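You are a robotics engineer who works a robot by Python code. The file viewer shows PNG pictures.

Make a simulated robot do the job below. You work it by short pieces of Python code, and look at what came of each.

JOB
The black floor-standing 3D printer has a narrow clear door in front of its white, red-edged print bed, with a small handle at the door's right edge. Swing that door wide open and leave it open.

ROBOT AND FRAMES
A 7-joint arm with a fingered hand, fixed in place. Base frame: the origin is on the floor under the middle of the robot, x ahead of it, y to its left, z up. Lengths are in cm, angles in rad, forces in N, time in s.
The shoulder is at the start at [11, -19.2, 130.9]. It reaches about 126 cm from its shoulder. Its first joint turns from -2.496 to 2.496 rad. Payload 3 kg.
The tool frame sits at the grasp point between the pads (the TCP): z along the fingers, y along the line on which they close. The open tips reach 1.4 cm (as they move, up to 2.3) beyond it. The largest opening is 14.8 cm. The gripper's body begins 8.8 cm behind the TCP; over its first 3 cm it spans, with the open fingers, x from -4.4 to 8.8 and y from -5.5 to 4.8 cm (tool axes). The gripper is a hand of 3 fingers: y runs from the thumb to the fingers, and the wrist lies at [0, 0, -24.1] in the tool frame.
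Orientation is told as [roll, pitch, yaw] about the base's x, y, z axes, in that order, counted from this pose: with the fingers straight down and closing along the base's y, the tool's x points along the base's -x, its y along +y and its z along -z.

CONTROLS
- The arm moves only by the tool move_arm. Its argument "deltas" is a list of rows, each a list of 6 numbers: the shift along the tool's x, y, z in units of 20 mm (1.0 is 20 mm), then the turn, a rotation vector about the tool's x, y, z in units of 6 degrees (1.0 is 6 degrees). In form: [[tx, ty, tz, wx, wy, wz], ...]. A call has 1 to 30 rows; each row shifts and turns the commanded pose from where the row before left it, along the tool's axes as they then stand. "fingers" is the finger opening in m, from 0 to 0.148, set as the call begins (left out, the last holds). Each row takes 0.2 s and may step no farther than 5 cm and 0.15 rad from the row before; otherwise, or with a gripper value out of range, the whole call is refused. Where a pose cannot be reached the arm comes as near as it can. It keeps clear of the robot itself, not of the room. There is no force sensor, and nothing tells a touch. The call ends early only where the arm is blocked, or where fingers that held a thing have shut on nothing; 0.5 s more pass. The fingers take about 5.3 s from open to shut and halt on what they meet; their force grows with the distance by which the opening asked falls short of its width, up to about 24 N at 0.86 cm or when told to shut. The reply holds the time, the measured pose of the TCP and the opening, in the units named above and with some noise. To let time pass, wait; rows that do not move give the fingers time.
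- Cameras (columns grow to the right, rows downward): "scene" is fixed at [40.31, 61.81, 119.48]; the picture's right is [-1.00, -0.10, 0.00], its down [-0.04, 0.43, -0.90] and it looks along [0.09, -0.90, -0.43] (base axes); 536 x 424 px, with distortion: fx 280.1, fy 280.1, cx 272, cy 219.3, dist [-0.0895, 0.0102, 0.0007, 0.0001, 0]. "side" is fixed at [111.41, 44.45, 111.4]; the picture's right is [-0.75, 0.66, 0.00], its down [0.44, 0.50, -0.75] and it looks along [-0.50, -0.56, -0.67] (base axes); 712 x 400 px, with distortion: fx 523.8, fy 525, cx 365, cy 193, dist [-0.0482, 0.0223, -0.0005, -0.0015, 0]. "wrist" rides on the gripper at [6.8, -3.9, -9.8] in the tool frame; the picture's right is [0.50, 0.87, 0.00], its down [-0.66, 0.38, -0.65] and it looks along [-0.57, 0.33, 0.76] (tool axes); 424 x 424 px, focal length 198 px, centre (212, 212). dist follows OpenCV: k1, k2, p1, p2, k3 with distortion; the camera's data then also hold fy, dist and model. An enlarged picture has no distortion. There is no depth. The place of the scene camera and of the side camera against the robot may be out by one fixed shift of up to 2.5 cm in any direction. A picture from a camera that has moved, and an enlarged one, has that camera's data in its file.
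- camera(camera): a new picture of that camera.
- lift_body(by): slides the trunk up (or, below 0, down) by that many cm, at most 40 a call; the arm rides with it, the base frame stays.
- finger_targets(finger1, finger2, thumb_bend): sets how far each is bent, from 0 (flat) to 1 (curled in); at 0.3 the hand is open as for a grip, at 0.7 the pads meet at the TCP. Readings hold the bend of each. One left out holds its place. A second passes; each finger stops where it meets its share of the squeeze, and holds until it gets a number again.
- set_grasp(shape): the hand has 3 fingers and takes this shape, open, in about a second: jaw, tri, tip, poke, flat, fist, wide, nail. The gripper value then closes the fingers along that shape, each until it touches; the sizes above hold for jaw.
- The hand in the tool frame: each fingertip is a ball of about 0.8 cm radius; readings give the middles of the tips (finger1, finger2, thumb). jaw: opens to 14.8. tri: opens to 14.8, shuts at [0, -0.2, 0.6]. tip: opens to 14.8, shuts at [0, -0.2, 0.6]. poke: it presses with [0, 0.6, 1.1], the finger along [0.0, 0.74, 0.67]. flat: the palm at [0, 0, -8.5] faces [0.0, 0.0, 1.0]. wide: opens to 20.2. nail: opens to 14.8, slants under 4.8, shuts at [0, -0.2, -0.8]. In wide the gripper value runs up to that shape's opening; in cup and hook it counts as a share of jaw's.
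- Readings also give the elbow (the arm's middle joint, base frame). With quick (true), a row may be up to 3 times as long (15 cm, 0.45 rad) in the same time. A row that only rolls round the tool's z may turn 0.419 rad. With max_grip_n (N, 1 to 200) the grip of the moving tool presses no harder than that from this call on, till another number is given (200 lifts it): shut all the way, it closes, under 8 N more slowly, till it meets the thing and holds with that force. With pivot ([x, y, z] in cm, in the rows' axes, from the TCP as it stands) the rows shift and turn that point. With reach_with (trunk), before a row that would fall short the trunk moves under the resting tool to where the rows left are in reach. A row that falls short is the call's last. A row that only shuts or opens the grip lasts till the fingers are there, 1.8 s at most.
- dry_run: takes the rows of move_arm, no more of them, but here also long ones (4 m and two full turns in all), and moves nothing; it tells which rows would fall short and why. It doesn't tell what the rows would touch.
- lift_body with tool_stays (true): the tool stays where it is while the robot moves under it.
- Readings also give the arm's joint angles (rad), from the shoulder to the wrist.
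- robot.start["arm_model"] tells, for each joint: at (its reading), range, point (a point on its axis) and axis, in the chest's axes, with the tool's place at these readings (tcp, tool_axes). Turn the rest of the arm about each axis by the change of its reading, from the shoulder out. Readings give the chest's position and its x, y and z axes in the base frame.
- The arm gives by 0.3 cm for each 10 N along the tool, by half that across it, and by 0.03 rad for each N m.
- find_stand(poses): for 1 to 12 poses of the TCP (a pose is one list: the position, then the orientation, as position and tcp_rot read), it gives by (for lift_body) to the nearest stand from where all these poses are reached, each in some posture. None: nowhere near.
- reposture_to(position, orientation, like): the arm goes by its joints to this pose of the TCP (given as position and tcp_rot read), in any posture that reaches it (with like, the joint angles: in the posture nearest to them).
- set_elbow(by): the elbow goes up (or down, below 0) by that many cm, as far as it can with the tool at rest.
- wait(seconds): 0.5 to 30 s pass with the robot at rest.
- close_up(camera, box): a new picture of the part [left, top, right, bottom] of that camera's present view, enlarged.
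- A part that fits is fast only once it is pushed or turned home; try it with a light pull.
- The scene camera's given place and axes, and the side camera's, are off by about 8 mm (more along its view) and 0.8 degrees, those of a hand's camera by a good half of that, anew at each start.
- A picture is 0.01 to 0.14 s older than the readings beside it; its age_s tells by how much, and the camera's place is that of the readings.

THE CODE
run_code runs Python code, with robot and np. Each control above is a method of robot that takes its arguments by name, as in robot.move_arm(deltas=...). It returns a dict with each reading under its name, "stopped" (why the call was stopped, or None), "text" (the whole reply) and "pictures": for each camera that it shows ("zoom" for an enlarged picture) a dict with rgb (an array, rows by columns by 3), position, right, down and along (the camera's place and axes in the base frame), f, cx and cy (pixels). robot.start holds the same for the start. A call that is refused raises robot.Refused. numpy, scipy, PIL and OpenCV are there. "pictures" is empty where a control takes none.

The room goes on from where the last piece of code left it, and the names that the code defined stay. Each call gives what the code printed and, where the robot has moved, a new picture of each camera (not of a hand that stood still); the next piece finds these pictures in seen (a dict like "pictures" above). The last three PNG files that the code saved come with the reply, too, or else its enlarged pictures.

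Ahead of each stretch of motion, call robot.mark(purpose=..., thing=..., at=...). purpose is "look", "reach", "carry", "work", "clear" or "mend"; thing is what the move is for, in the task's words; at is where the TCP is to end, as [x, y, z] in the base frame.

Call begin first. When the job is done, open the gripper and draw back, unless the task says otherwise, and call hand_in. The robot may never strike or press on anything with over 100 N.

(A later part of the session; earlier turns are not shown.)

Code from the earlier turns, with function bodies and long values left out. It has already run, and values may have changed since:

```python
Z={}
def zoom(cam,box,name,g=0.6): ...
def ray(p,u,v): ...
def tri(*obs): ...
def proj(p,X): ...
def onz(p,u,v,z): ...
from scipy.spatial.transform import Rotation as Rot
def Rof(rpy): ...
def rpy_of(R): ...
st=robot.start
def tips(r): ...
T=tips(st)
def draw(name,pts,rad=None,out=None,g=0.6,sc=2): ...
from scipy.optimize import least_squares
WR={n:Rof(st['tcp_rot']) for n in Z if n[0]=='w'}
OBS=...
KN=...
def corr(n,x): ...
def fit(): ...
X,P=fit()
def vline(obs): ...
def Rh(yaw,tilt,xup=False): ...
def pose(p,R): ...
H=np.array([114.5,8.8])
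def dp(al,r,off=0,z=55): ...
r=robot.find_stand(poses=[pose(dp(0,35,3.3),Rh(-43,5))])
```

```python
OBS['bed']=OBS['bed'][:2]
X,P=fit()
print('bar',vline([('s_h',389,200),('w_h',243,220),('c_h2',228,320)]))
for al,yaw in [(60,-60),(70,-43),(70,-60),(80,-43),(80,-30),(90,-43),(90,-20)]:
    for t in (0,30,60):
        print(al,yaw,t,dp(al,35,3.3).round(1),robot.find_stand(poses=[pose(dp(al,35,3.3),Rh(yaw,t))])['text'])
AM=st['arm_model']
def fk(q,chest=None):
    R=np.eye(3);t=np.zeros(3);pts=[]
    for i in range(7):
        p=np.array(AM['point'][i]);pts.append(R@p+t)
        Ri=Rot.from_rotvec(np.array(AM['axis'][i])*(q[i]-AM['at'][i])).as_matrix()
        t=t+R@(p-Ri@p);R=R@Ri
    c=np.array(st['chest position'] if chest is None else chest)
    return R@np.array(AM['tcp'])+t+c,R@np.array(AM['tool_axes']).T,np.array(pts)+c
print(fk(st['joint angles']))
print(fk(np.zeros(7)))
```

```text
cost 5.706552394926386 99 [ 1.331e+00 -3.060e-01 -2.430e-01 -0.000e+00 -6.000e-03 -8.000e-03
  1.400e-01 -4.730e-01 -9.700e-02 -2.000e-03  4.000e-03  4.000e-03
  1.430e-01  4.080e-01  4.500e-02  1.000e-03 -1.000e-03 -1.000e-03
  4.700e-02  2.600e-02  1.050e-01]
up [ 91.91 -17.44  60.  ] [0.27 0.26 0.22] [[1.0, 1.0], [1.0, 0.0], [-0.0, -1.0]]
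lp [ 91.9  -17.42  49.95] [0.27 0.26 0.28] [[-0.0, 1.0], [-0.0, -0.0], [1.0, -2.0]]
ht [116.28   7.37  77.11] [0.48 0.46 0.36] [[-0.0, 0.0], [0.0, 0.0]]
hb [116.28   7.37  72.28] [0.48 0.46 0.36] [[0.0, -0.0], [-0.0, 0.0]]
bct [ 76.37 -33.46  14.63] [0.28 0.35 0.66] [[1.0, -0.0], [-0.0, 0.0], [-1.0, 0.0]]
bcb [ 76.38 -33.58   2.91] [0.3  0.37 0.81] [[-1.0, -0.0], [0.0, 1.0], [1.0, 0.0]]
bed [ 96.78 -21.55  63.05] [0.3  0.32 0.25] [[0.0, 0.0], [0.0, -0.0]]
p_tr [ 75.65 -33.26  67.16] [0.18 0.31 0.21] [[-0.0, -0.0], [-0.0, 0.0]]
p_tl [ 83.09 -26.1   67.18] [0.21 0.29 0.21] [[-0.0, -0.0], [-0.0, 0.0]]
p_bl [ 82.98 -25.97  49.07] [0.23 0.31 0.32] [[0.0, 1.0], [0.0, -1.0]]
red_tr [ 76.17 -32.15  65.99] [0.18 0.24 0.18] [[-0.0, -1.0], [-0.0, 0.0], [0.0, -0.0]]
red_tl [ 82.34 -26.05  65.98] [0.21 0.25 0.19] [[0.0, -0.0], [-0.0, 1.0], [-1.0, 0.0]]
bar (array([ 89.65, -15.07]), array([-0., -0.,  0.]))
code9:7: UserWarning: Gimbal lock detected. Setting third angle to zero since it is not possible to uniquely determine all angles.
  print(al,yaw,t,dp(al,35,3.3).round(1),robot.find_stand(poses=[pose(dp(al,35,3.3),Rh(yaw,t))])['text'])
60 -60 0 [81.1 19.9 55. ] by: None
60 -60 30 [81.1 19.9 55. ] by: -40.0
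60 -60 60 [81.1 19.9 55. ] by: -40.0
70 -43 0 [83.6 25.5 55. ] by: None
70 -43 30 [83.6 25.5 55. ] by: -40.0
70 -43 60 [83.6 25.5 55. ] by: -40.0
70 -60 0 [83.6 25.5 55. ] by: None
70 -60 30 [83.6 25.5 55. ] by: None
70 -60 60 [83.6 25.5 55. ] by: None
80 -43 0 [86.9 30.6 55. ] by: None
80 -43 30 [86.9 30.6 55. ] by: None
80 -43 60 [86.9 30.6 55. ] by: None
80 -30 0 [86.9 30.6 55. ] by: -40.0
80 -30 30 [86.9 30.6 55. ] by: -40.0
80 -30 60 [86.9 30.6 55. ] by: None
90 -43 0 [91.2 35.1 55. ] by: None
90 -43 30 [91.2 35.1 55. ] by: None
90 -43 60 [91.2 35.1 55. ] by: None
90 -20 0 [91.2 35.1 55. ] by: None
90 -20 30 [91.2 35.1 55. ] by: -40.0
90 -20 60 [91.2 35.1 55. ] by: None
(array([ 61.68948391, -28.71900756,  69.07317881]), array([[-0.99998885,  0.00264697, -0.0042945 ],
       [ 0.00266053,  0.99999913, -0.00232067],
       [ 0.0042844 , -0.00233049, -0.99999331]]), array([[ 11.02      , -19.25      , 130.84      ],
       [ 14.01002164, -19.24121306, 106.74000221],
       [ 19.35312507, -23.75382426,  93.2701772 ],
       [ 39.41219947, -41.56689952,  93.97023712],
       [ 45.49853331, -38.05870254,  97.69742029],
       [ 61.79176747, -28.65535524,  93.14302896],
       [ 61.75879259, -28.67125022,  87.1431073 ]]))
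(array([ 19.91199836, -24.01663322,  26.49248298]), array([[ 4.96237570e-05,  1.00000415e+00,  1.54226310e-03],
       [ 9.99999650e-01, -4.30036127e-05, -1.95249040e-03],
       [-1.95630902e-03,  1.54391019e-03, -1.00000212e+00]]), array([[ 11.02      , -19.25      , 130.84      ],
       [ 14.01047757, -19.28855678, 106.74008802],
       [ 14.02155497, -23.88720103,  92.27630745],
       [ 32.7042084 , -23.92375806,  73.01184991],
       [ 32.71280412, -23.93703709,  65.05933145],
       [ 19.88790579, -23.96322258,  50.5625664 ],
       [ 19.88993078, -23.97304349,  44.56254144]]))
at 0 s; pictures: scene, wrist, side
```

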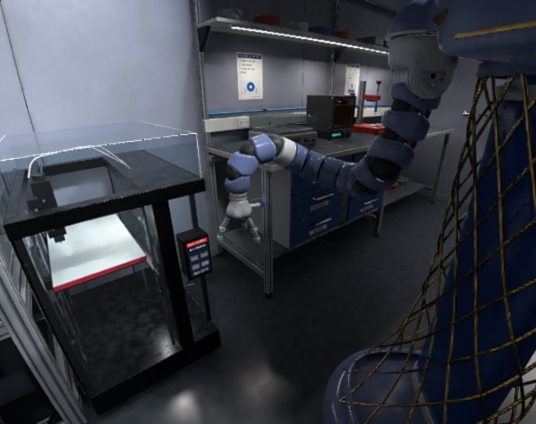

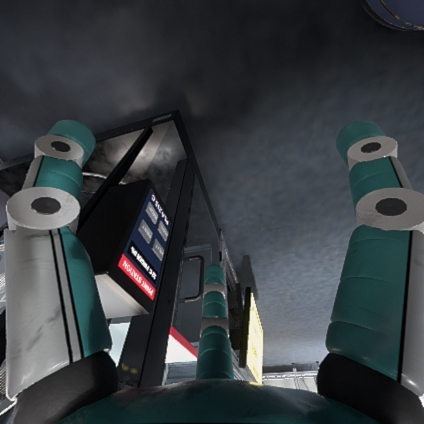

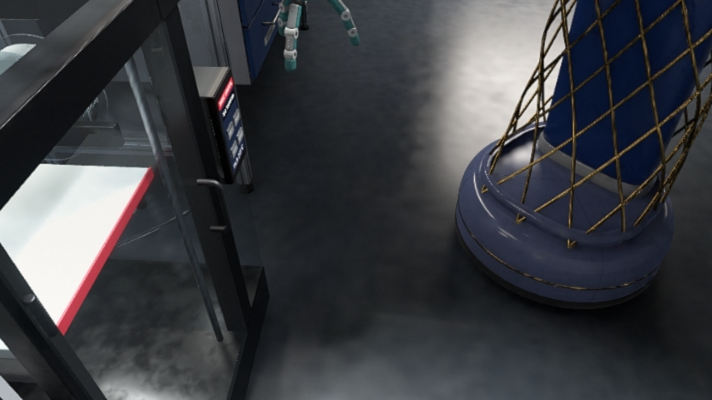

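```python
import warnings;warnings.filterwarnings('ignore')
from scipy.spatial.transform import Slerp
H=np.array([116.28,7.37]);A0=225.5;BAR=np.array([89.65,-15.07])
def dp(al,r,off=0,z=55):
    a=np.radians(A0-al);u=np.array([np.cos(a),np.sin(a)]);n=np.array([u[1],-u[0]])
    return np.r_[H+r*u+off*n,z]
def barat(al,z=55):
    a=-np.radians(al);c,s=np.cos(a),np.sin(a);return np.r_[H+np.array([[c,-s],[s,c]])@(BAR-H),z]
def rows_of(p,R,poses):
    out=[]
    for p2,R2 in poses:
        out.append([float(a) for a in np.r_[R.T@(p2-p)/2,np.degrees(Rot.from_matrix(R.T@R2).as_rotvec())/6]]);p,R=p2,R2
    return out
def seg(p,R,p2,R2,n,ease=True):
    sl=Slerp([0,1],Rot.from_matrix([R,R2]));o=[]
    for i in range(1,n+1):
        s=i/n
        if ease:s=0.5*s+0.5*(3*s*s-2*s**3)
        o.append((p+(p2-p)*s,sl(min(s,1)).as_matrix()))
    return o
p0=np.array(st['position']);Rs=Rof(st['tcp_rot'])
for h in (20,25,30,35):
    up=np.array([0,0,h]);Rg=Rh(-45,8)
    pre=barat(0)-10*Rg[:,2]+up
    ps=seg(p0,Rs,pre,Rg,3,False)+[(barat(0)+up,Rg)]
    ps+=[(barat(a)+up,Rh(-45-a*0.25,8)) for a in (15,30,40,48)]
    ps+=[(dp(48,44,3,56)+up,Rh(-30,8)),(dp(48,43,-5,58)+up,Rh(10,8)),(dp(48,33,-5,60)+up,Rh(35,8))]
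    ps+=[(dp(a,33,-2,62)+up,Rh(35,8)) for a in (60,75,90,95,100,105)]
    r=robot.dry_run(deltas=rows_of(p0,Rs,ps));print(h,r['text'])
for z in (69,72,75,78):
    pre=barat(0)-10*Rg[:,2];pre[2]=z
    print(z,robot.dry_run(deltas=rows_of(p0,Rs,seg(p0,Rs,pre,Rg,16)))['text'])
```

```text
20 would fall short: row 8 (row 8: the arm can't take that pose from this posture; short by 2.5 cm and 0.017 rad; another posture of the arm reaches the last pose; with reach_with the robot looks for a place from which the rows are in reach)
fingertips at the last pose, as now bent (base frame): [[95.1, 38.0, 75.0], [96.7, 39.1, 89.1], [103.0, 28.5, 82.1]]
25 every row is in reach
fingertips at the last pose, as now bent (base frame): [[95.1, 38.0, 80.0], [96.7, 39.1, 94.1], [103.0, 28.5, 87.1]]
30 would fall short: row 2, 3 (row 2: joint 3, 6 at its end (1 is at the shoulder); short by 2.8 cm and 0.14 rad; another posture of the arm reaches the last pose; with reach_with the robot looks for a place from which the rows are in reach)
fingertips at the last pose, as now bent (base frame): [[95.1, 38.0, 85.0], [96.7, 39.1, 99.1], [102.9, 28.5, 92.1]]
35 would fall short: row 2, 3 (row 2: joint 3, 4, 6 at its end (1 is at the shoulder); short by 7.2 cm and 0.314 rad; another posture of the arm reaches the last pose; with reach_with the robot looks for a place from which the rows are in reach)
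fingertips at the last pose, as now bent (base frame): [[95.1, 38.0, 90.0], [96.7, 39.1, 104.1], [102.9, 28.5, 97.1]]
69 every row is in reach
fingertips at the last pose, as now bent (base frame): [[85.2, -4.8, 62.0], [86.6, -6.2, 76.1], [77.2, -14.2, 69.1]]
72 every row is in reach
fingertips at the last pose, as now bent (base frame): [[85.3, -4.8, 65.0], [86.7, -6.2, 79.1], [77.3, -14.2, 72.1]]
75 every row is in reach
fingertips at the last pose, as now bent (base frame): [[85.3, -4.8, 68.0], [86.7, -6.2, 82.1], [77.3, -14.2, 75.1]]
78 every row is in reach
fingertips at the last pose, as now bent (base frame): [[85.2, -4.8, 71.0], [86.6, -6.2, 85.1], [77.2, -14.2, 78.1]]
at 0 s; pictures: scene, wrist, side
```

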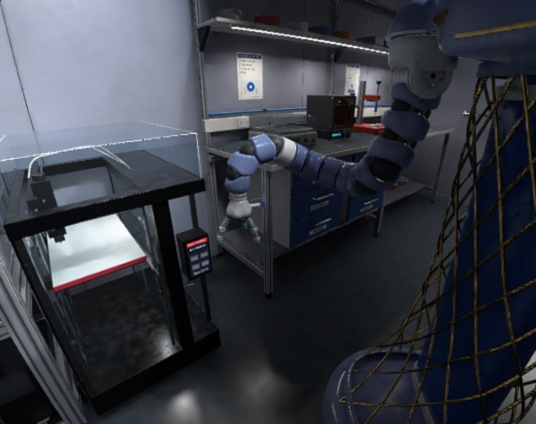

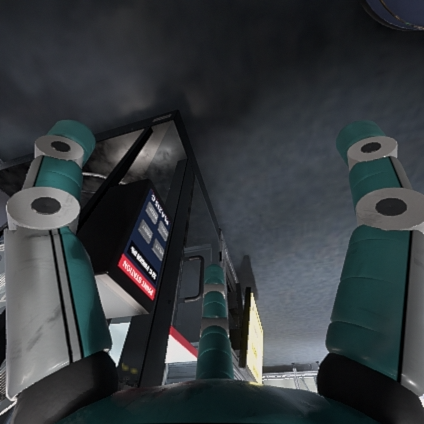

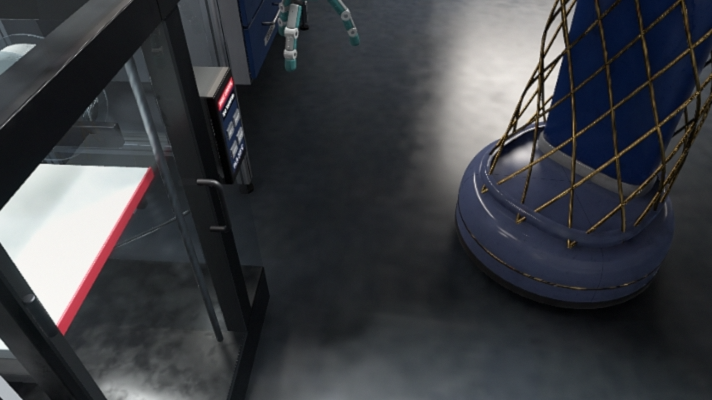

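```python
Rg=Rh(-45,8)
pre=barat(0)-10*Rg[:,2];print(pre)
for h in (24,26,28,30):
    up=np.array([0,0,h])
    ps=seg(p0,Rs,pre+up,Rg,18)+[(barat(0)+up,Rg)]
    ps+=[(barat(a)+up,Rh(-45-a*0.25,8)) for a in (20,35,48)]
    ps+=[(dp(48,44,3,56)+up,Rh(-30,8)),(dp(48,43,-5,58)+up,Rh(10,8)),(dp(48,33,-5,60)+up,Rh(35,8))]
    ps+=[(dp(a,33,-2,62)+up,Rh(35,8)) for a in (70,90,100,105)]
    print(h,robot.dry_run(deltas=rows_of(p0,Rs,ps))['text'].split('\n')[0])
    # via level move first
    pl=pre.copy();pl[2]=69
    ps2=seg(p0,Rs,pl,Rg,10)+ps[17:]
    print('  via',robot.dry_run(deltas=rows_of(p0,Rs,ps2))['text'].split('\n')[0])
```

```text
[82.64774733 -8.06774733 56.39173101]
24 would fall short: row 22 (row 22: the arm can't take that pose from this posture; short by 0.8 cm and 0.0 rad; another posture of the arm reaches the last pose; with reach_with the robot looks for a place from which the rows are in reach)
  via would fall short: row 15 (row 15: the arm can't take that pose from this posture; short by 0.8 cm and 0.0 rad; another posture of the arm reaches the last pose; with reach_with the robot looks for a place from which the rows are in reach)
26 every row is in reach
  via every row is in reach
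28 every row is in reach
  via every row is in reach
30 would fall short: row 11, 12, 13, 14 (row 11: joint 3, 6 at its end (1 is at the shoulder); short by 1.2 cm and 0.052 rad; another posture of the arm reaches the last pose; with reach_with the robot looks for a place from which the rows are in reach)
  via every row is in reach
at 0 s; pictures: scene, wrist, side
```

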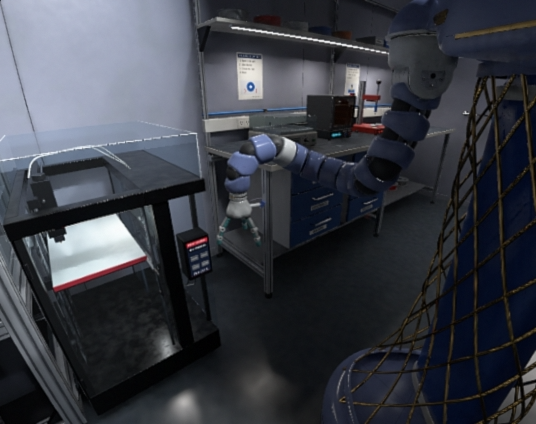

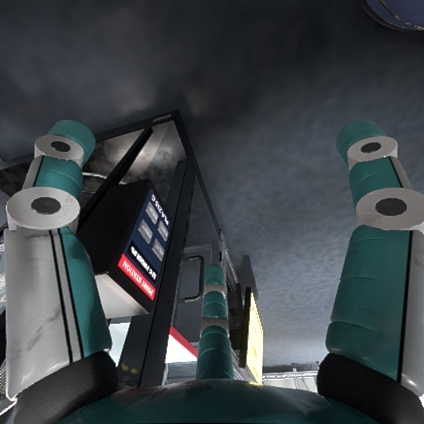

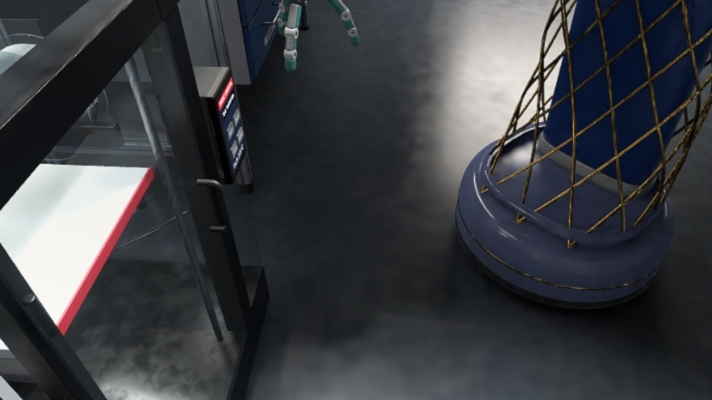

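```python
def show(r): print(r['text'])
def cur(r): return np.array(r['position'],float),Rof(r['tcp_rot'])
robot.mark(purpose='reach',thing="handle of the printer's clear door",at=[float(a) for a in pre.round(1)])
pl=pre.copy();pl[2]=69
rows=rows_of(p0,Rs,seg(p0,Rs,pl,Rg,18))
last=robot.move_arm(deltas=rows,fingers=0.05);show(last)
r1=last
```

```text
clock: 4.8
position: [82.46, -7.98, 69.04]
tcp_rot: [-0.006, -1.431, -0.777]
finger_gap: 4.9
shape: jaw
bend: [0.57, 0.57, 0.57]
fingertips: [[2.74, 1.66, 0.62], [-2.82, 1.7, 0.62], [-0.02, -3.28, 0.6]]
joint angles: [-1.332, 0.106, 0.426, 0.229, -0.618, -0.538, 0.14]
elbow: [41.07, -2.73, 77.56]
joints allow a turn about the tool's z of: [2.967, -3.316]
trunk travel left (down, up): [-42.7, 46.3]
chest position: [0.25, -0.09, 122.38]
chest axes: [[1.0, 0.0001, -0.0013], [-0.0001, 1.0, 0.0006], [0.0013, -0.0006, 1.0]]
at 5 s; pictures: scene, wrist, side
```

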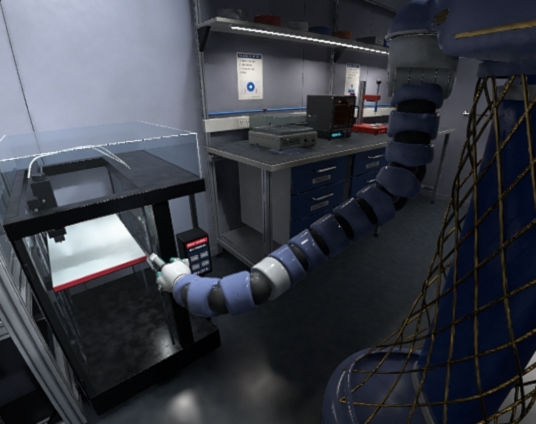

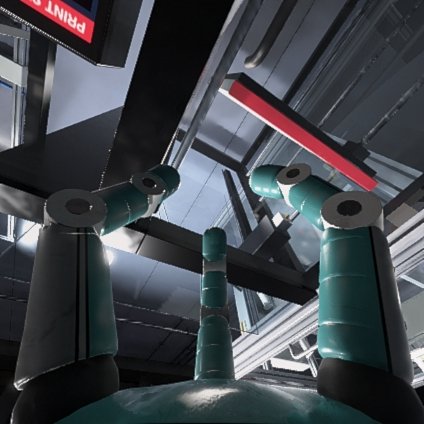

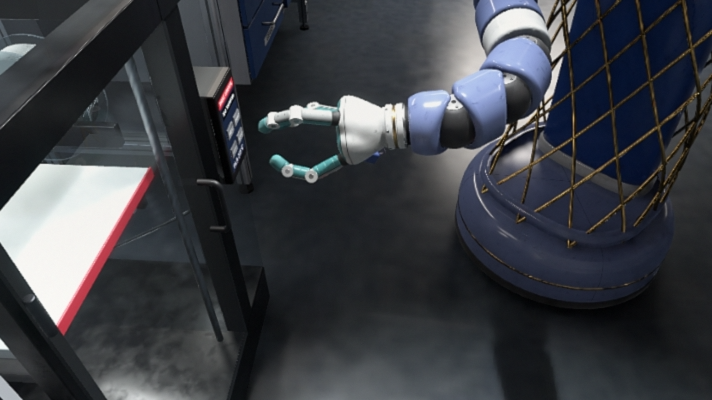

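```python
Z['w1']=seen['wrist'];WR['w1']=Rof(r1['tcp_rot'])
zoom('wrist',[200,0,310,110],'w1_h');WR['w1_h']=WR['w1']
zoom('side',[245,90,335,190],'s1_hand')
T1=tips(r1)
last=robot.lift_body(by=-12.6);show(last)
last=robot.lift_body(by=-15.4,tool_stays=True);show(last)
r2=last
```

```text
w1_h (424, 424, 3) {'position': array([72.17, -3.33, 63.69]), 'right': array([ 0.5587,  0.6639, -0.497 ]), 'down': array([-0.1282,  0.6612,  0.7391]), 'along': array([ 0.8194, -0.3493,  0.4546]), 'f': 764.4, 'cx': 46.3, 'cy': 817.2, 'age_s': 0.039}
s1_hand (398, 712, 3) {'position': array([111.41,  44.45, 111.4 ]), 'right': array([-0.7471,  0.6647,  0.    ]), 'down': array([ 0.4422,  0.4971, -0.7465]), 'along': array([-0.4962, -0.5578, -0.6653]), 'f': 2082.1, 'cx': 654.7, 'cy': 409.5, 'age_s': 0.112}
clock: 6.9
position: [82.51, -8.11, 56.51]
tcp_rot: [-0.012, -1.431, -0.772]
finger_gap: 4.9
shape: jaw
bend: [0.57, 0.57, 0.57]
fingertips: [[2.74, 1.66, 0.62], [-2.82, 1.7, 0.62], [-0.02, -3.28, 0.6]]
joint angles: [-1.381, 0.099, 0.452, 0.223, -0.562, -0.541, 0.147]
elbow: [41.08, -2.72, 64.99]
trunk travel left (down, up): [-30.1, 58.9]
chest position: [0.08, -0.15, 109.43]
chest axes: [[1.0, 0.0, -0.0013], [0.0, 1.0, 0.0006], [0.0013, -0.0006, 1.0]]
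clock: 9.9
position: [82.49, -8.16, 56.49]
tcp_rot: [0.0, -1.428, -0.782]
finger_gap: 4.9
shape: jaw
bend: [0.57, 0.57, 0.57]
fingertips: [[2.74, 1.66, 0.62], [-2.82, 1.7, 0.62], [-0.02, -3.28, 0.6]]
joint angles: [-1.225, 0.089, 0.538, 0.353, -0.44, -0.628, -0.152]
elbow: [43.77, -5.89, 56.25]
trunk travel left (down, up): [-14.7, 74.3]
chest position: [0.19, -0.09, 94.48]
chest axes: [[1.0, 0.0, -0.0014], [0.0, 1.0, 0.0007], [0.0014, -0.0007, 1.0]]
at 10 s; pictures: scene, wrist, side, w1_h.png, s1_hand.png
```

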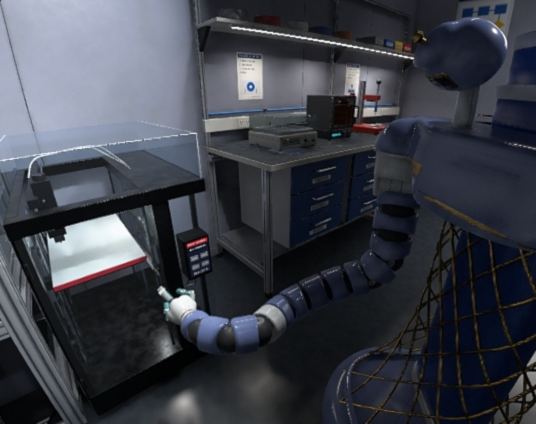

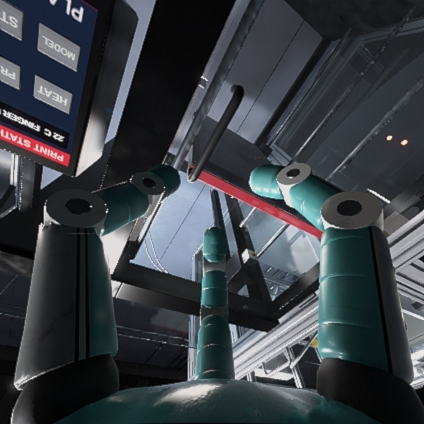

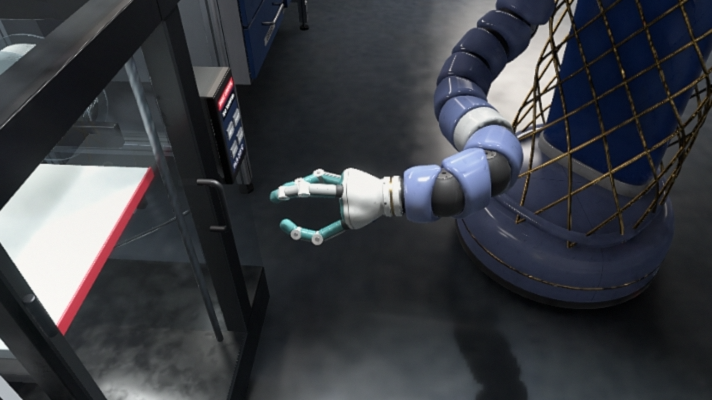

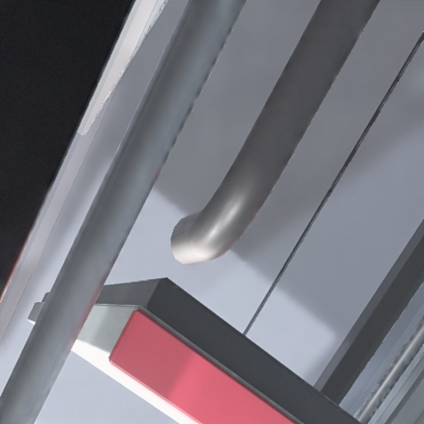

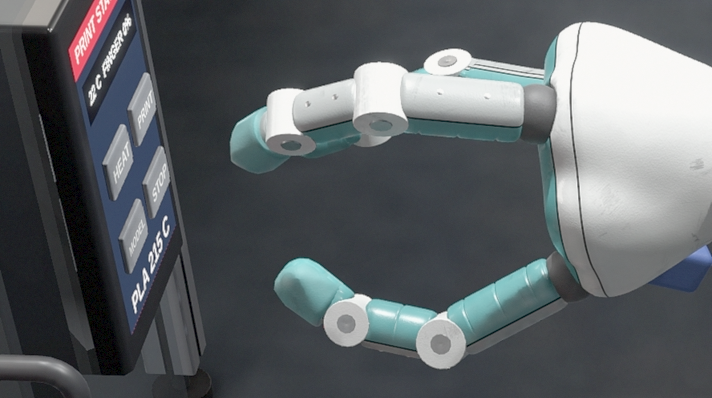

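```python
Z['w2']=seen['wrist'];WR['w2']=Rof(r2['tcp_rot'])
zoom('wrist',[155,70,275,190],'w2_h');WR['w2_h']=WR['w2']
zoom('side',[190,160,350,250],'s2_hand')
T2=tips(r2)
hp=[P['up'],P['lp']]+[barat(0,z) for z in (51,53,55,57,59)]
draw(corr('w2_h',X),hp,0.5,'a');draw(corr('s2_hand',X),list(T2),0.8,'b');draw(corr('w1_h',X),hp,0.5,'c')
```

```text
w2_h (424, 424, 3) {'position': array([72.17, -3.32, 51.08]), 'right': array([ 0.5616,  0.6632, -0.4948]), 'down': array([-0.1258,  0.6595,  0.7411]), 'along': array([ 0.8178, -0.3539,  0.4538]), 'f': 700.7, 'cx': 201.4, 'cy': 501.7, 'age_s': 0.044}
s2_hand (398, 712, 3) {'position': array([111.41,  44.45, 111.4 ]), 'right': array([-0.7471,  0.6647,  0.    ]), 'down': array([ 0.4422,  0.4971, -0.7465]), 'along': array([-0.4962, -0.5578, -0.6653]), 'f': 2308.6, 'cx': 776.2, 'cy': 145.6, 'age_s': 0.117}
at 10 s; pictures: a.png, b.png, c.png
```

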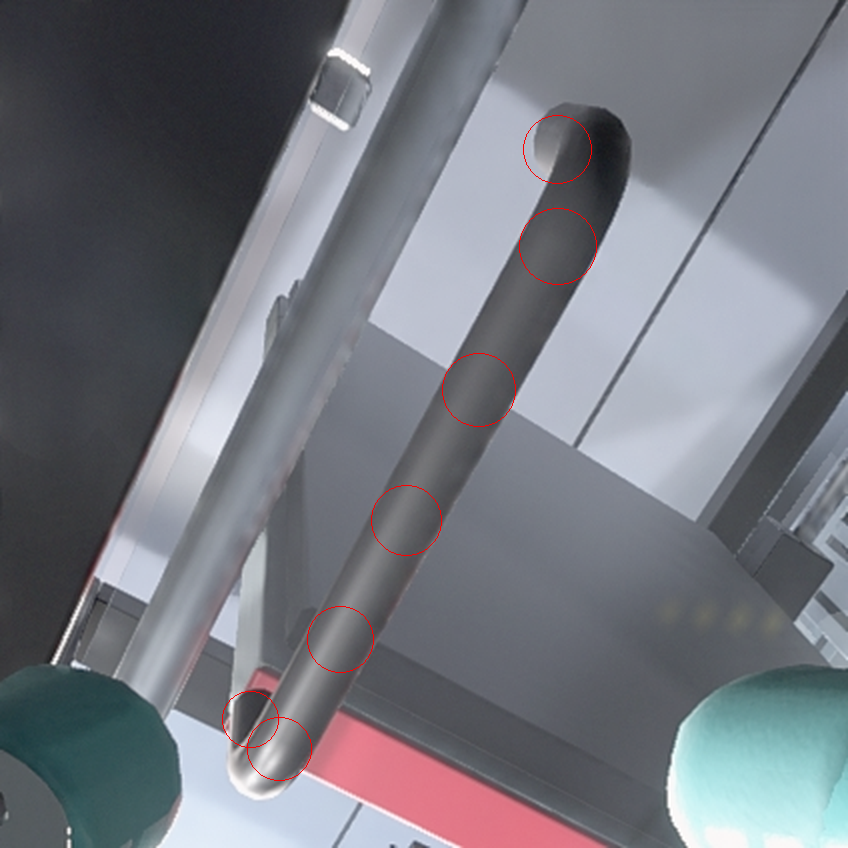

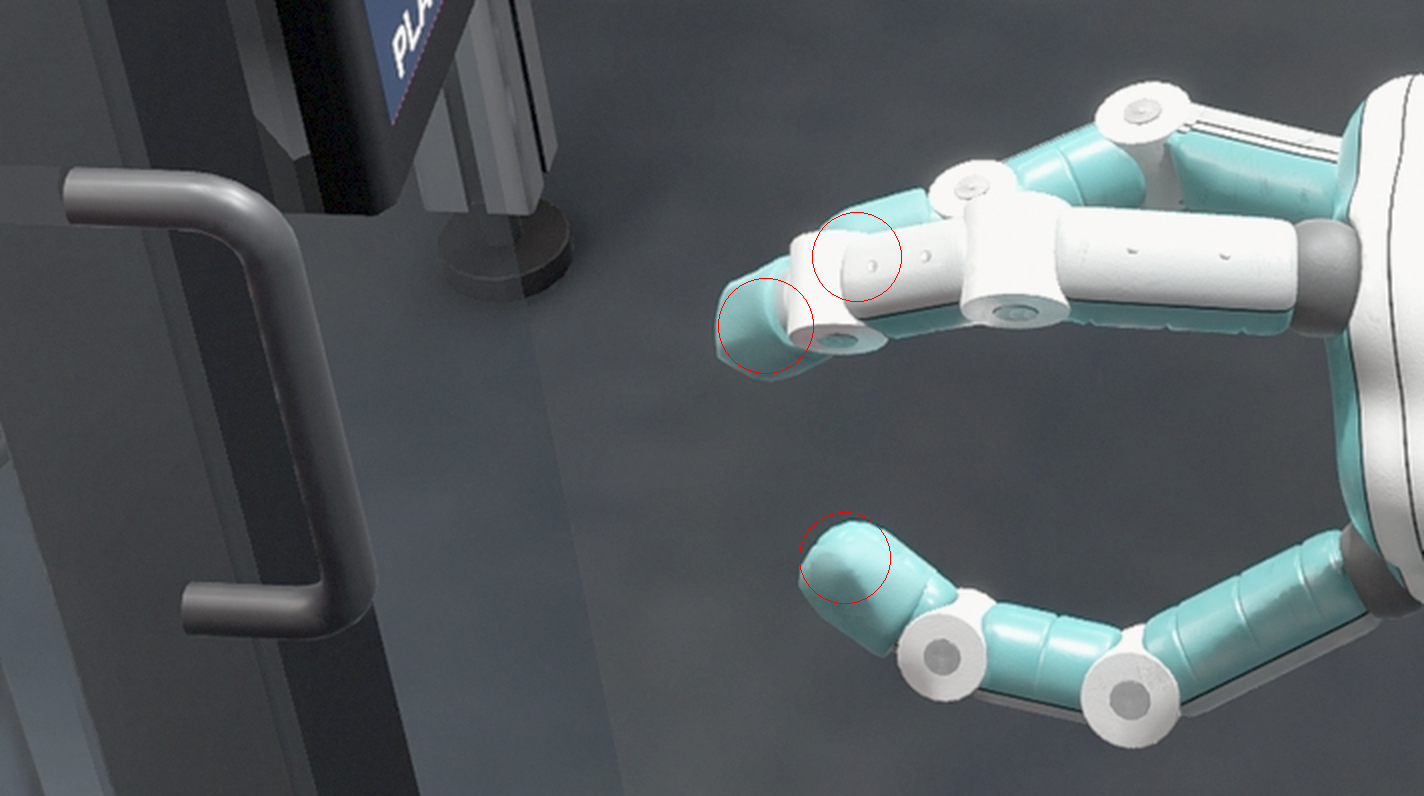

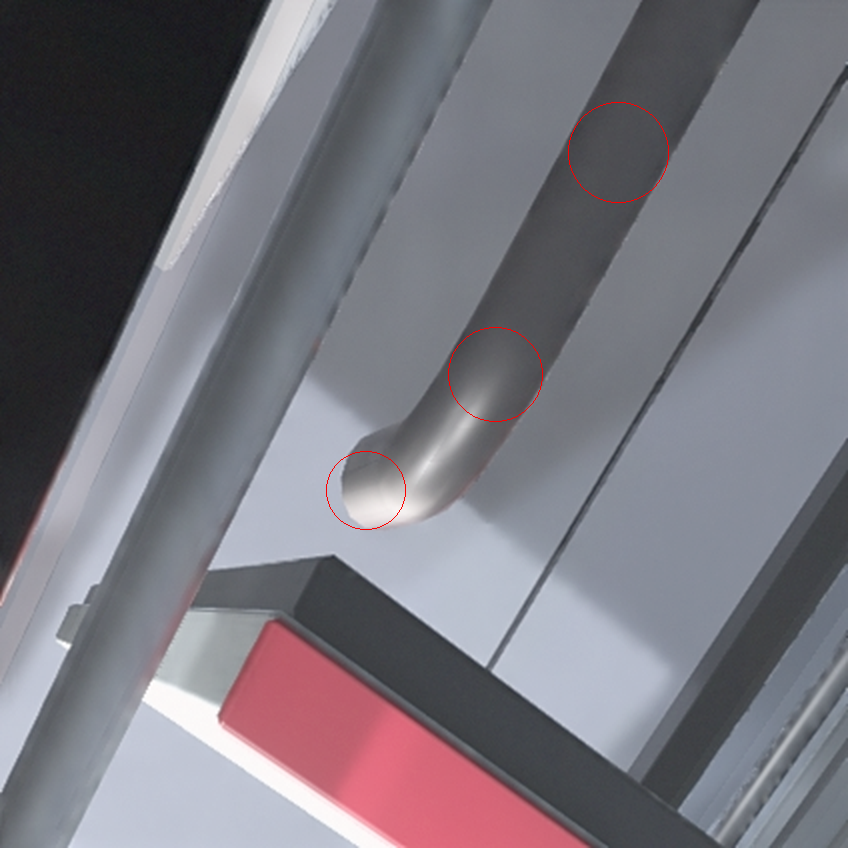

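```python
BT=np.array([0,-0.4,-0.85])   # bar in tool frame
pg=barat(0)-Rg@BT
p,R=cur(last)
robot.mark(purpose='reach',thing="handle of the printer's clear door",at=[float(a) for a in pg.round(1)])
last=robot.move_arm(deltas=rows_of(p,R,seg(p,R,pg,Rg,8)));show(last);print(pg)
if last['stopped'] is None and np.linalg.norm(np.array(last['position'])-pg)<0.5:
    last=robot.move_arm(deltas=[[0]*6],fingers=0.004);show(last)
zoom('side',[180,160,300,250],'s3_hand');zoom('wrist',[130,90,300,260],'w3_h')
```

```text
clock: 12.1
position: [90.72, -15.32, 54.9]
tcp_rot: [-0.006, -1.431, -0.781]
finger_gap: 4.9
shape: jaw
bend: [0.57, 0.57, 0.57]
fingertips: [[2.74, 1.66, 0.62], [-2.82, 1.7, 0.62], [-0.02, -3.28, 0.6]]
joint angles: [-1.138, 0.14, 0.51, 0.265, -0.522, -0.503, -0.133]
elbow: [47.25, -6.85, 56.8]
joints allow a turn about the tool's z of: [3.316, -2.967]
trunk travel left (down, up): [-14.7, 74.3]
chest position: [0.17, -0.04, 94.4]
chest axes: [[1.0, 0.0, -0.0016], [0.0, 1.0, 0.0007], [0.0016, -0.0007, 1.0]]
[ 90.52803419 -15.38234876  54.88170286]
clock: 14.3
position: [90.47, -15.43, 54.79]
tcp_rot: [-0.004, -1.432, -0.785]
finger_gap: 1.02
shape: jaw
bend: [0.72, 0.72, 0.67]
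fingertips: [[0.51, 0.03, 0.19], [-0.54, 0.03, 0.16], [0.03, -1.04, 0.4]]
joint angles: [-1.134, 0.138, 0.511, 0.267, -0.518, -0.504, -0.133]
elbow: [47.27, -7.3, 56.66]
joints allow a turn about the tool's z of: [3.316, -2.967]
trunk travel left (down, up): [-14.7, 74.3]
chest position: [0.16, -0.06, 94.4]
chest axes: [[1.0, -0.0002, -0.0015], [0.0002, 1.0, 0.0009], [0.0015, -0.0009, 1.0]]
s3_hand (398, 712, 3) {'position': array([111.41,  44.45, 111.4 ]), 'right': array([-0.7471,  0.6647,  0.    ]), 'down': array([ 0.4422,  0.4971, -0.7465]), 'along': array([-0.4962, -0.5578, -0.6653]), 'f': 2308.6, 'cx': 908.8, 'cy': 145.6, 'age_s': 0.077}
w3_h (424, 424, 3) {'position': array([ 80.34, -10.68,  49.3 ]), 'right': array([ 0.5634,  0.6605, -0.4963]), 'down': array([-0.1239,  0.6614,  0.7397]), 'along': array([ 0.8168, -0.3553,  0.4545]), 'f': 494.6, 'cx': 204.5, 'cy': 304.3, 'age_s': 0.037}
at 14 s; pictures: scene, wrist, side, s3_hand.png, w3_h.png
```

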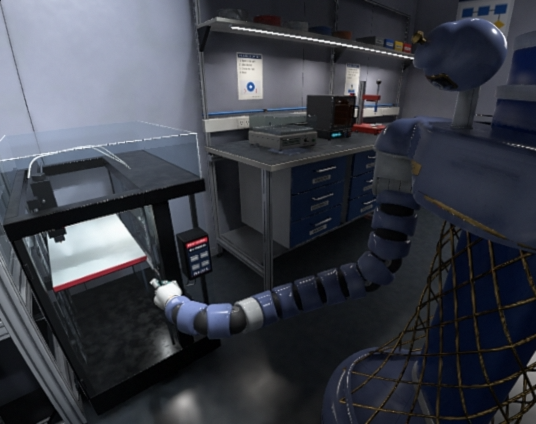

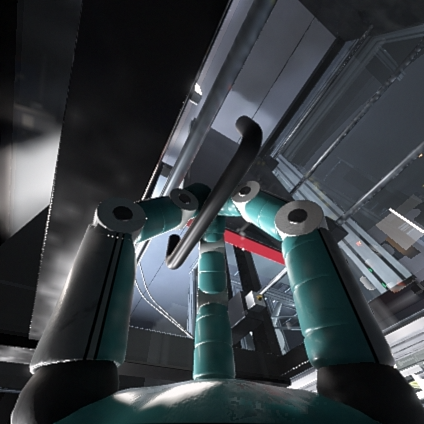

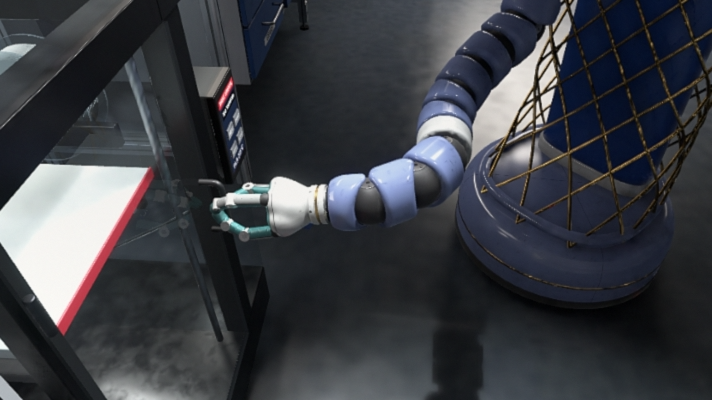

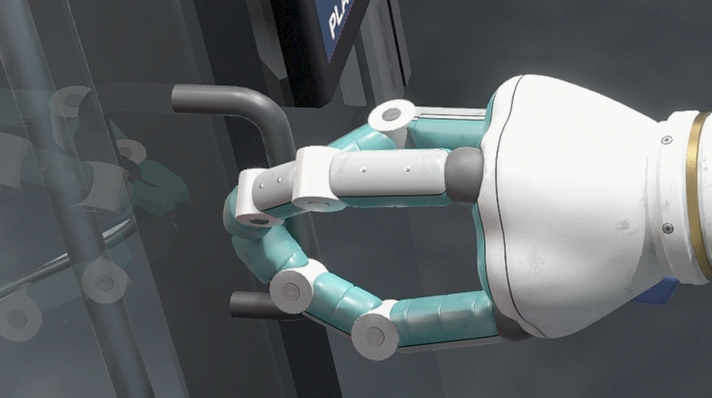

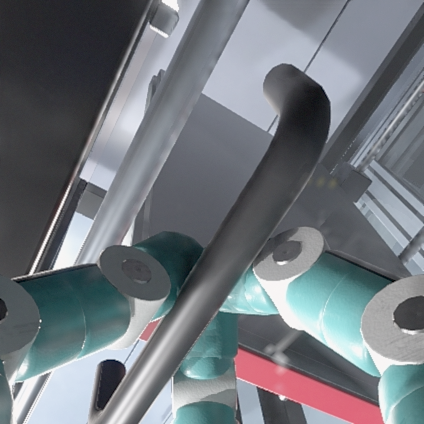

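```python
def arcpose(a,k=0.3):
    R=Rh(-45-a*k,8);return barat(a)-R@BT,R
cp,cR=pg,Rg
for k in (0.3,0.4,0.5):
    print(k,robot.dry_run(deltas=rows_of(cp,cR,[arcpose(a,k) for a in np.arange(2,55,2)]))['text'].split('\n')[0])
robot.mark(purpose='work',thing="the printer's clear door",at=[float(a) for a in arcpose(48)[0].round(1)])
ps=[arcpose(a) for a in (0.5,1.2,2.0,3.0,4.2,5.6,7,8)]
last=robot.move_arm(deltas=rows_of(cp,cR,ps));show(last);cp,cR=ps[-1];print(cp)
zoom('side',[180,160,330,270],'s4_hand')
def postat(al,z):
    a=-np.radians(al);c,s=np.cos(a),np.sin(a);return np.r_[H+np.array([[c,-s],[s,c]])@(P['up'][:2]-H),z]
def hpts(al): return [postat(al,60),postat(al,50)]+[barat(al,z) for z in (51,55,59)]
draw(corr('s4_hand',X),hpts(8),0.5,'a')
```

```text
0.3 would fall short: row 24, 25, 26, 27 (row 24: the arm can't take that pose from this posture; short by 0.8 cm and 0.0 rad; no clear posture reaches the last pose from here; it does with the tool turned by [0.175, 0.07, 0.192] rad about the base axes; with reach_with the robot looks for a place from which the rows are in reach)
0.4 would fall short: row 22, 23, 24, 25, 26, 27 (row 22: the arm can't take that pose from this posture; short by 0.5 cm and 0.0 rad; no clear posture reaches the last pose from here; it does with the tool turned by [0.175, 0.052, 0.192] rad about the base axes; with reach_with the robot looks for a place from which the rows are in reach)
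0.5 would fall short: row 21, 22, 23, 24, 25, 26, 27 (row 21: the arm can't take that pose from this posture; short by 1.2 cm and 0.017 rad; no clear posture reaches the last pose from here; it does with the tool turned by [0.367, 0.07, 0.367] rad about the base axes; with reach_with the robot looks for a place from which the rows are in reach)
clock: 16.5
position: [87.65, -11.15, 54.81]
tcp_rot: [-0.023, -1.433, -0.803]
finger_gap: 0.73
shape: jaw
bend: [0.71, 0.71, 0.68]
fingertips: [[0.61, 0.25, 0.44], [-0.6, 0.33, 0.42], [-0.06, -0.86, 0.41]]
joint angles: [-1.194, 0.143, 0.49, 0.274, -0.572, -0.55, -0.133]
elbow: [45.8, -4.1, 56.2]
joints allow a turn about the tool's z of: [3.316, -2.967]
trunk travel left (down, up): [-14.7, 74.3]
chest position: [0.16, -0.03, 94.4]
chest axes: [[1.0, -0.0001, -0.0015], [0.0001, 1.0, 0.0006], [0.0015, -0.0006, 1.0]]
[ 87.65030114 -11.49427882  54.88170286]
s4_hand (398, 712, 3) {'position': array([111.41,  44.45, 111.4 ]), 'right': array([-0.7471,  0.6647,  0.    ]), 'down': array([ 0.4422,  0.4971, -0.7465]), 'along': array([-0.4962, -0.5578, -0.6653]), 'f': 1887.3, 'cx': 754.1, 'cy': 119.0, 'age_s': 0.082}
at 16 s; pictures: scene, wrist, side, s4_hand.png, a.png
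```

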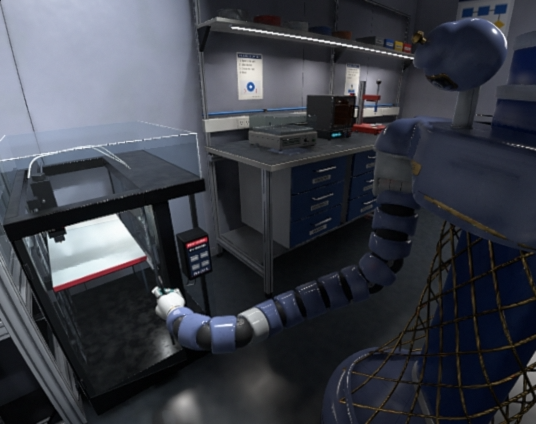

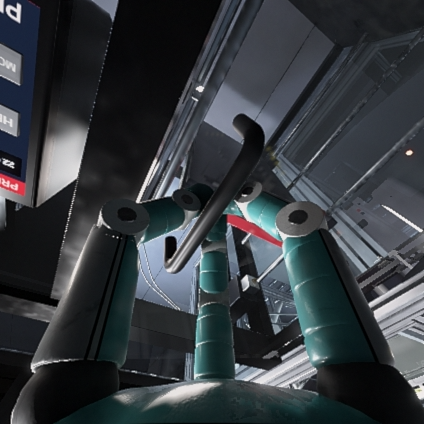

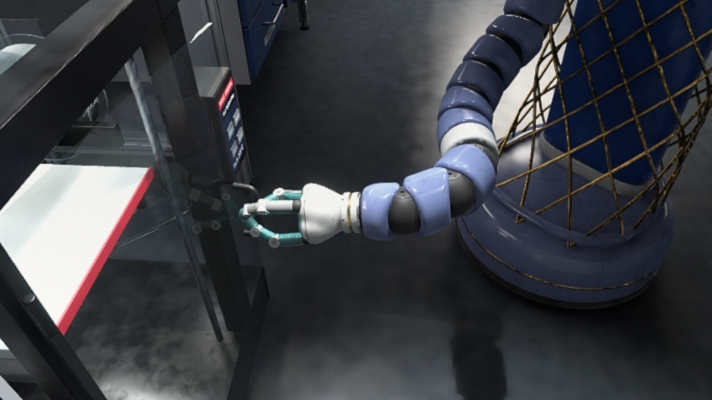

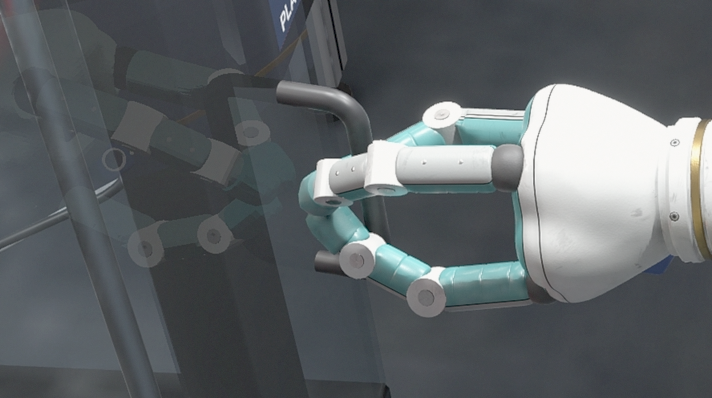

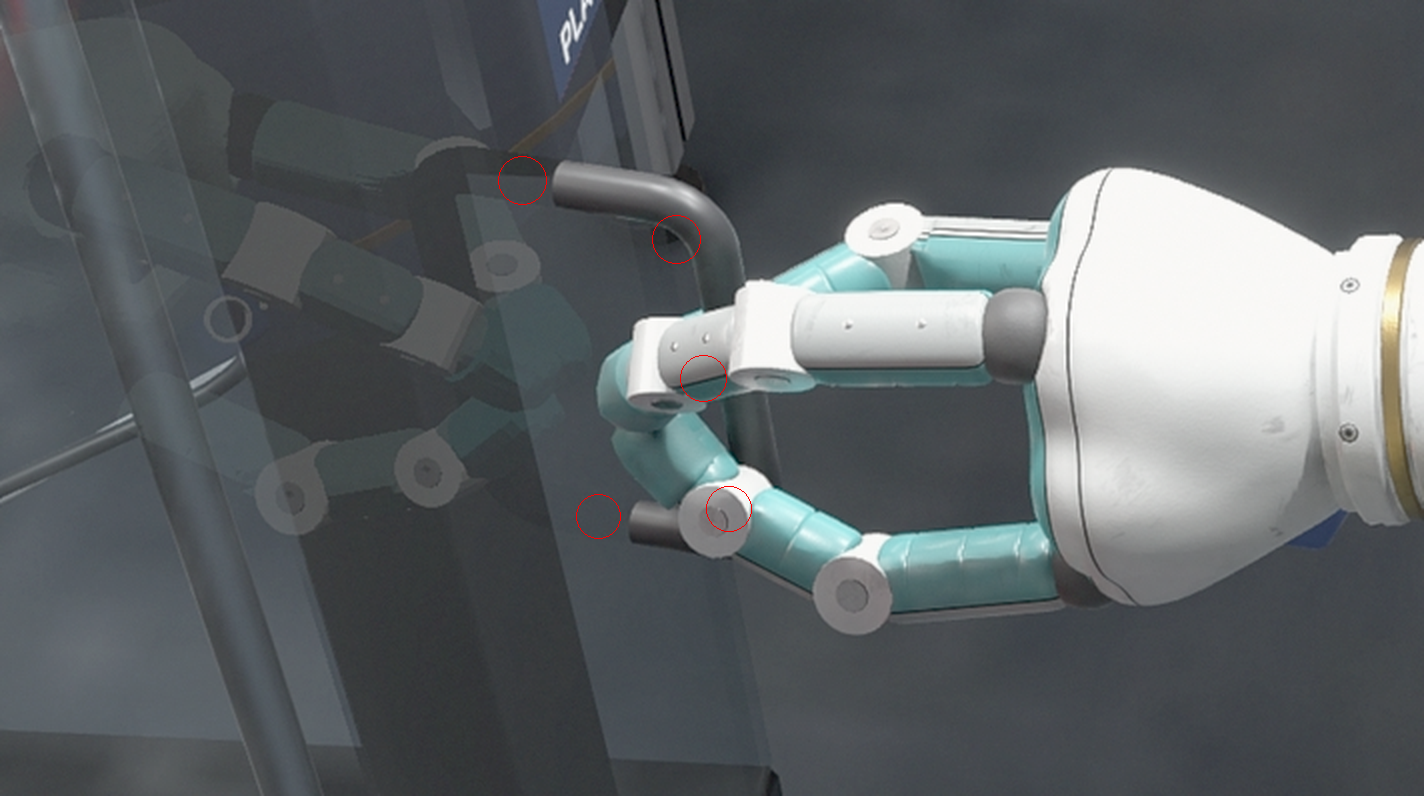

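```python
def arc2(a,aE,yE):
    R=Rh(-47.4+(yE+47.4)*(a-8)/(aE-8),8);return barat(a)-R@BT,R
for aE,yE in [(44,-55),(45,-52),(42,-55),(48,-52)]:
    ps=[arc2(a,aE,yE) for a in np.linspace(14,aE,7)]
    pE,RE=ps[-1]
    ps+=[(pE-2.5*RE[:,2],Rh(yE+2,8)),(pE-5*RE[:,2],Rh(yE+7,8)),(dp(aE,43,5,57),Rh(-28,8)),(dp(aE,44,-1,59),Rh(-5,8)),(dp(aE,40,-5,61),Rh(18,8)),(dp(aE,33,-5,62),Rh(35,8))]
    ps+=[(dp(a,32,-2,63),Rh(38,8)) for a in (60,75,90,95,100,105,110)]
    print(aE,yE,robot.dry_run(deltas=rows_of(cp,cR,ps))['text'].split('\n')[0])
```

```text
44 -55 every row is in reach
45 -52 every row is in reach
42 -55 every row is in reach
48 -52 every row is in reach
at 16 s; pictures: scene, wrist, side
```

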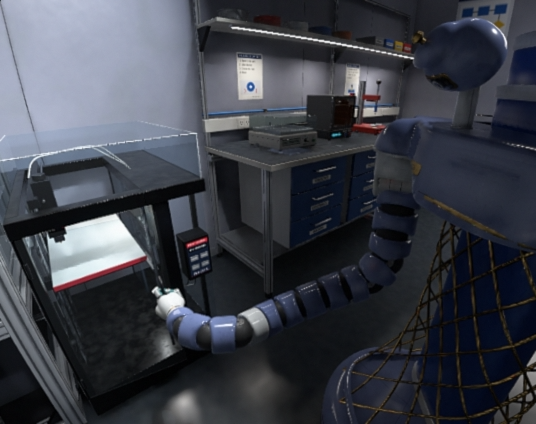

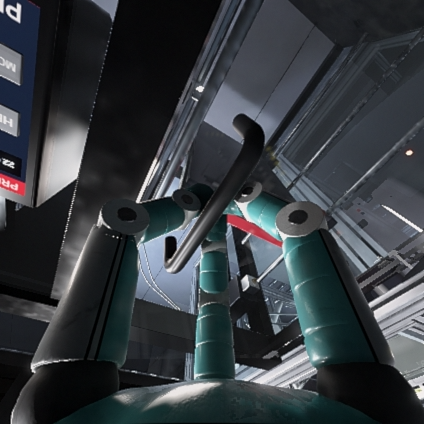

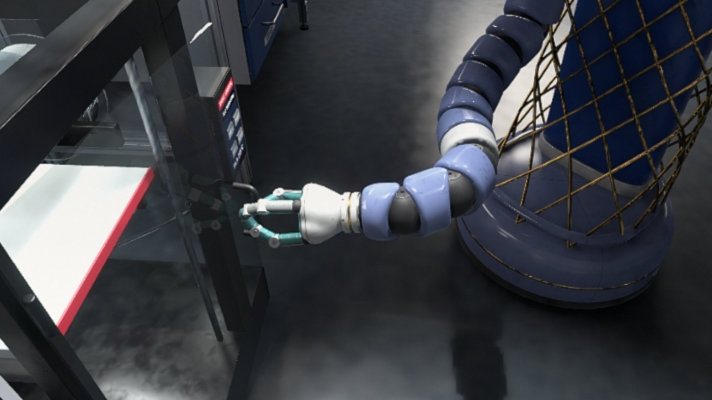

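```python
aE,yE=44,-55
s=np.arange(1,21)/20; s=0.3*s+0.7*(3*s*s-2*s**3)
ps=[arc2(8+(aE-8)*t,aE,yE) for t in s]
robot.mark(purpose='work',thing="the printer's clear door",at=[float(a) for a in ps[-1][0].round(1)])
last=robot.move_arm(deltas=rows_of(cp,cR,ps));show(last);cp,cR=ps[-1];print(cp,rpy_of(cR))
zoom('side',[310,190,480,320],'s5_hand')
draw(corr('s5_hand',X),hpts(45),0.5,'a')
zoom('wrist',[100,70,320,290],'w5_h');WR['w5_h']=Rof(last['tcp_rot'])
draw(corr('w5_h',X),hpts(45),0.5,'b')
```

```text
clock: 16.9
position: [87.51, -10.98, 54.84]
tcp_rot: [-0.025, -1.433, -0.803]
finger_gap: 0.45
shape: jaw
bend: [0.7, 0.7, 0.69]
fingertips: [[0.81, 0.41, 0.44], [-0.8, 0.41, 0.44], [-0.01, -1.02, 0.64]]
joint angles: [-1.197, 0.143, 0.49, 0.274, -0.574, -0.55, -0.133]
elbow: [45.71, -3.57, 56.19]
joints allow a turn about the tool's z of: [3.316, -2.967]
trunk travel left (down, up): [-14.7, 74.3]
chest position: [0.16, -0.03, 94.4]
chest axes: [[1.0, 0.0, -0.0015], [0.0, 1.0, 0.0006], [0.0015, -0.0006, 1.0]]
stopped in row 1: the held thing left the tool; the commanded pose is now the measured one
[82.34630337  9.26669476 54.88170286] [ 8.88178420e-16 -1.43116999e+00 -9.59931089e-01]
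s5_hand (398, 712, 3) {'position': array([111.41,  44.45, 111.4 ]), 'right': array([-0.7471,  0.6647,  0.    ]), 'down': array([ 0.4422,  0.4971, -0.7465]), 'along': array([-0.4962, -0.5578, -0.6653]), 'f': 1595.9, 'cx': 263.5, 'cy': 9.1, 'age_s': 0.086}
w5_h (424, 424, 3) {'position': array([77.43, -5.92, 49.28]), 'right': array([ 0.5889,  0.6365, -0.4981]), 'down': array([-0.0968,  0.6673,  0.7384]), 'along': array([ 0.8024, -0.3866,  0.4546]), 'f': 382.2, 'cx': 215.9, 'cy': 273.7, 'age_s': 0.013}
Traceback (most recent call last):
  File "code18", line 10, in <module>
    draw(corr('w5_h',X),hpts(45),0.5,'b')
    ~~~~^^^^^^^^^^^^^^^^^^^^^^^^^^^^^^^^^
  File "code5", line 18, in draw
    d.ellipse([(u-r)*sc,(v-r)*sc,(u+r)*sc,(v+r)*sc],outline='red')
    ~~~~~~~~~^^^^^^^^^^^^^^^^^^^^^^^^^^^^^^^^^^^^^^^^^^^^^^^^^^^^^
ValueError: x1 must be greater than or equal to x0
at 17 s; pictures: scene, wrist, side, s5_hand.png, a.png, w5_h.png
```

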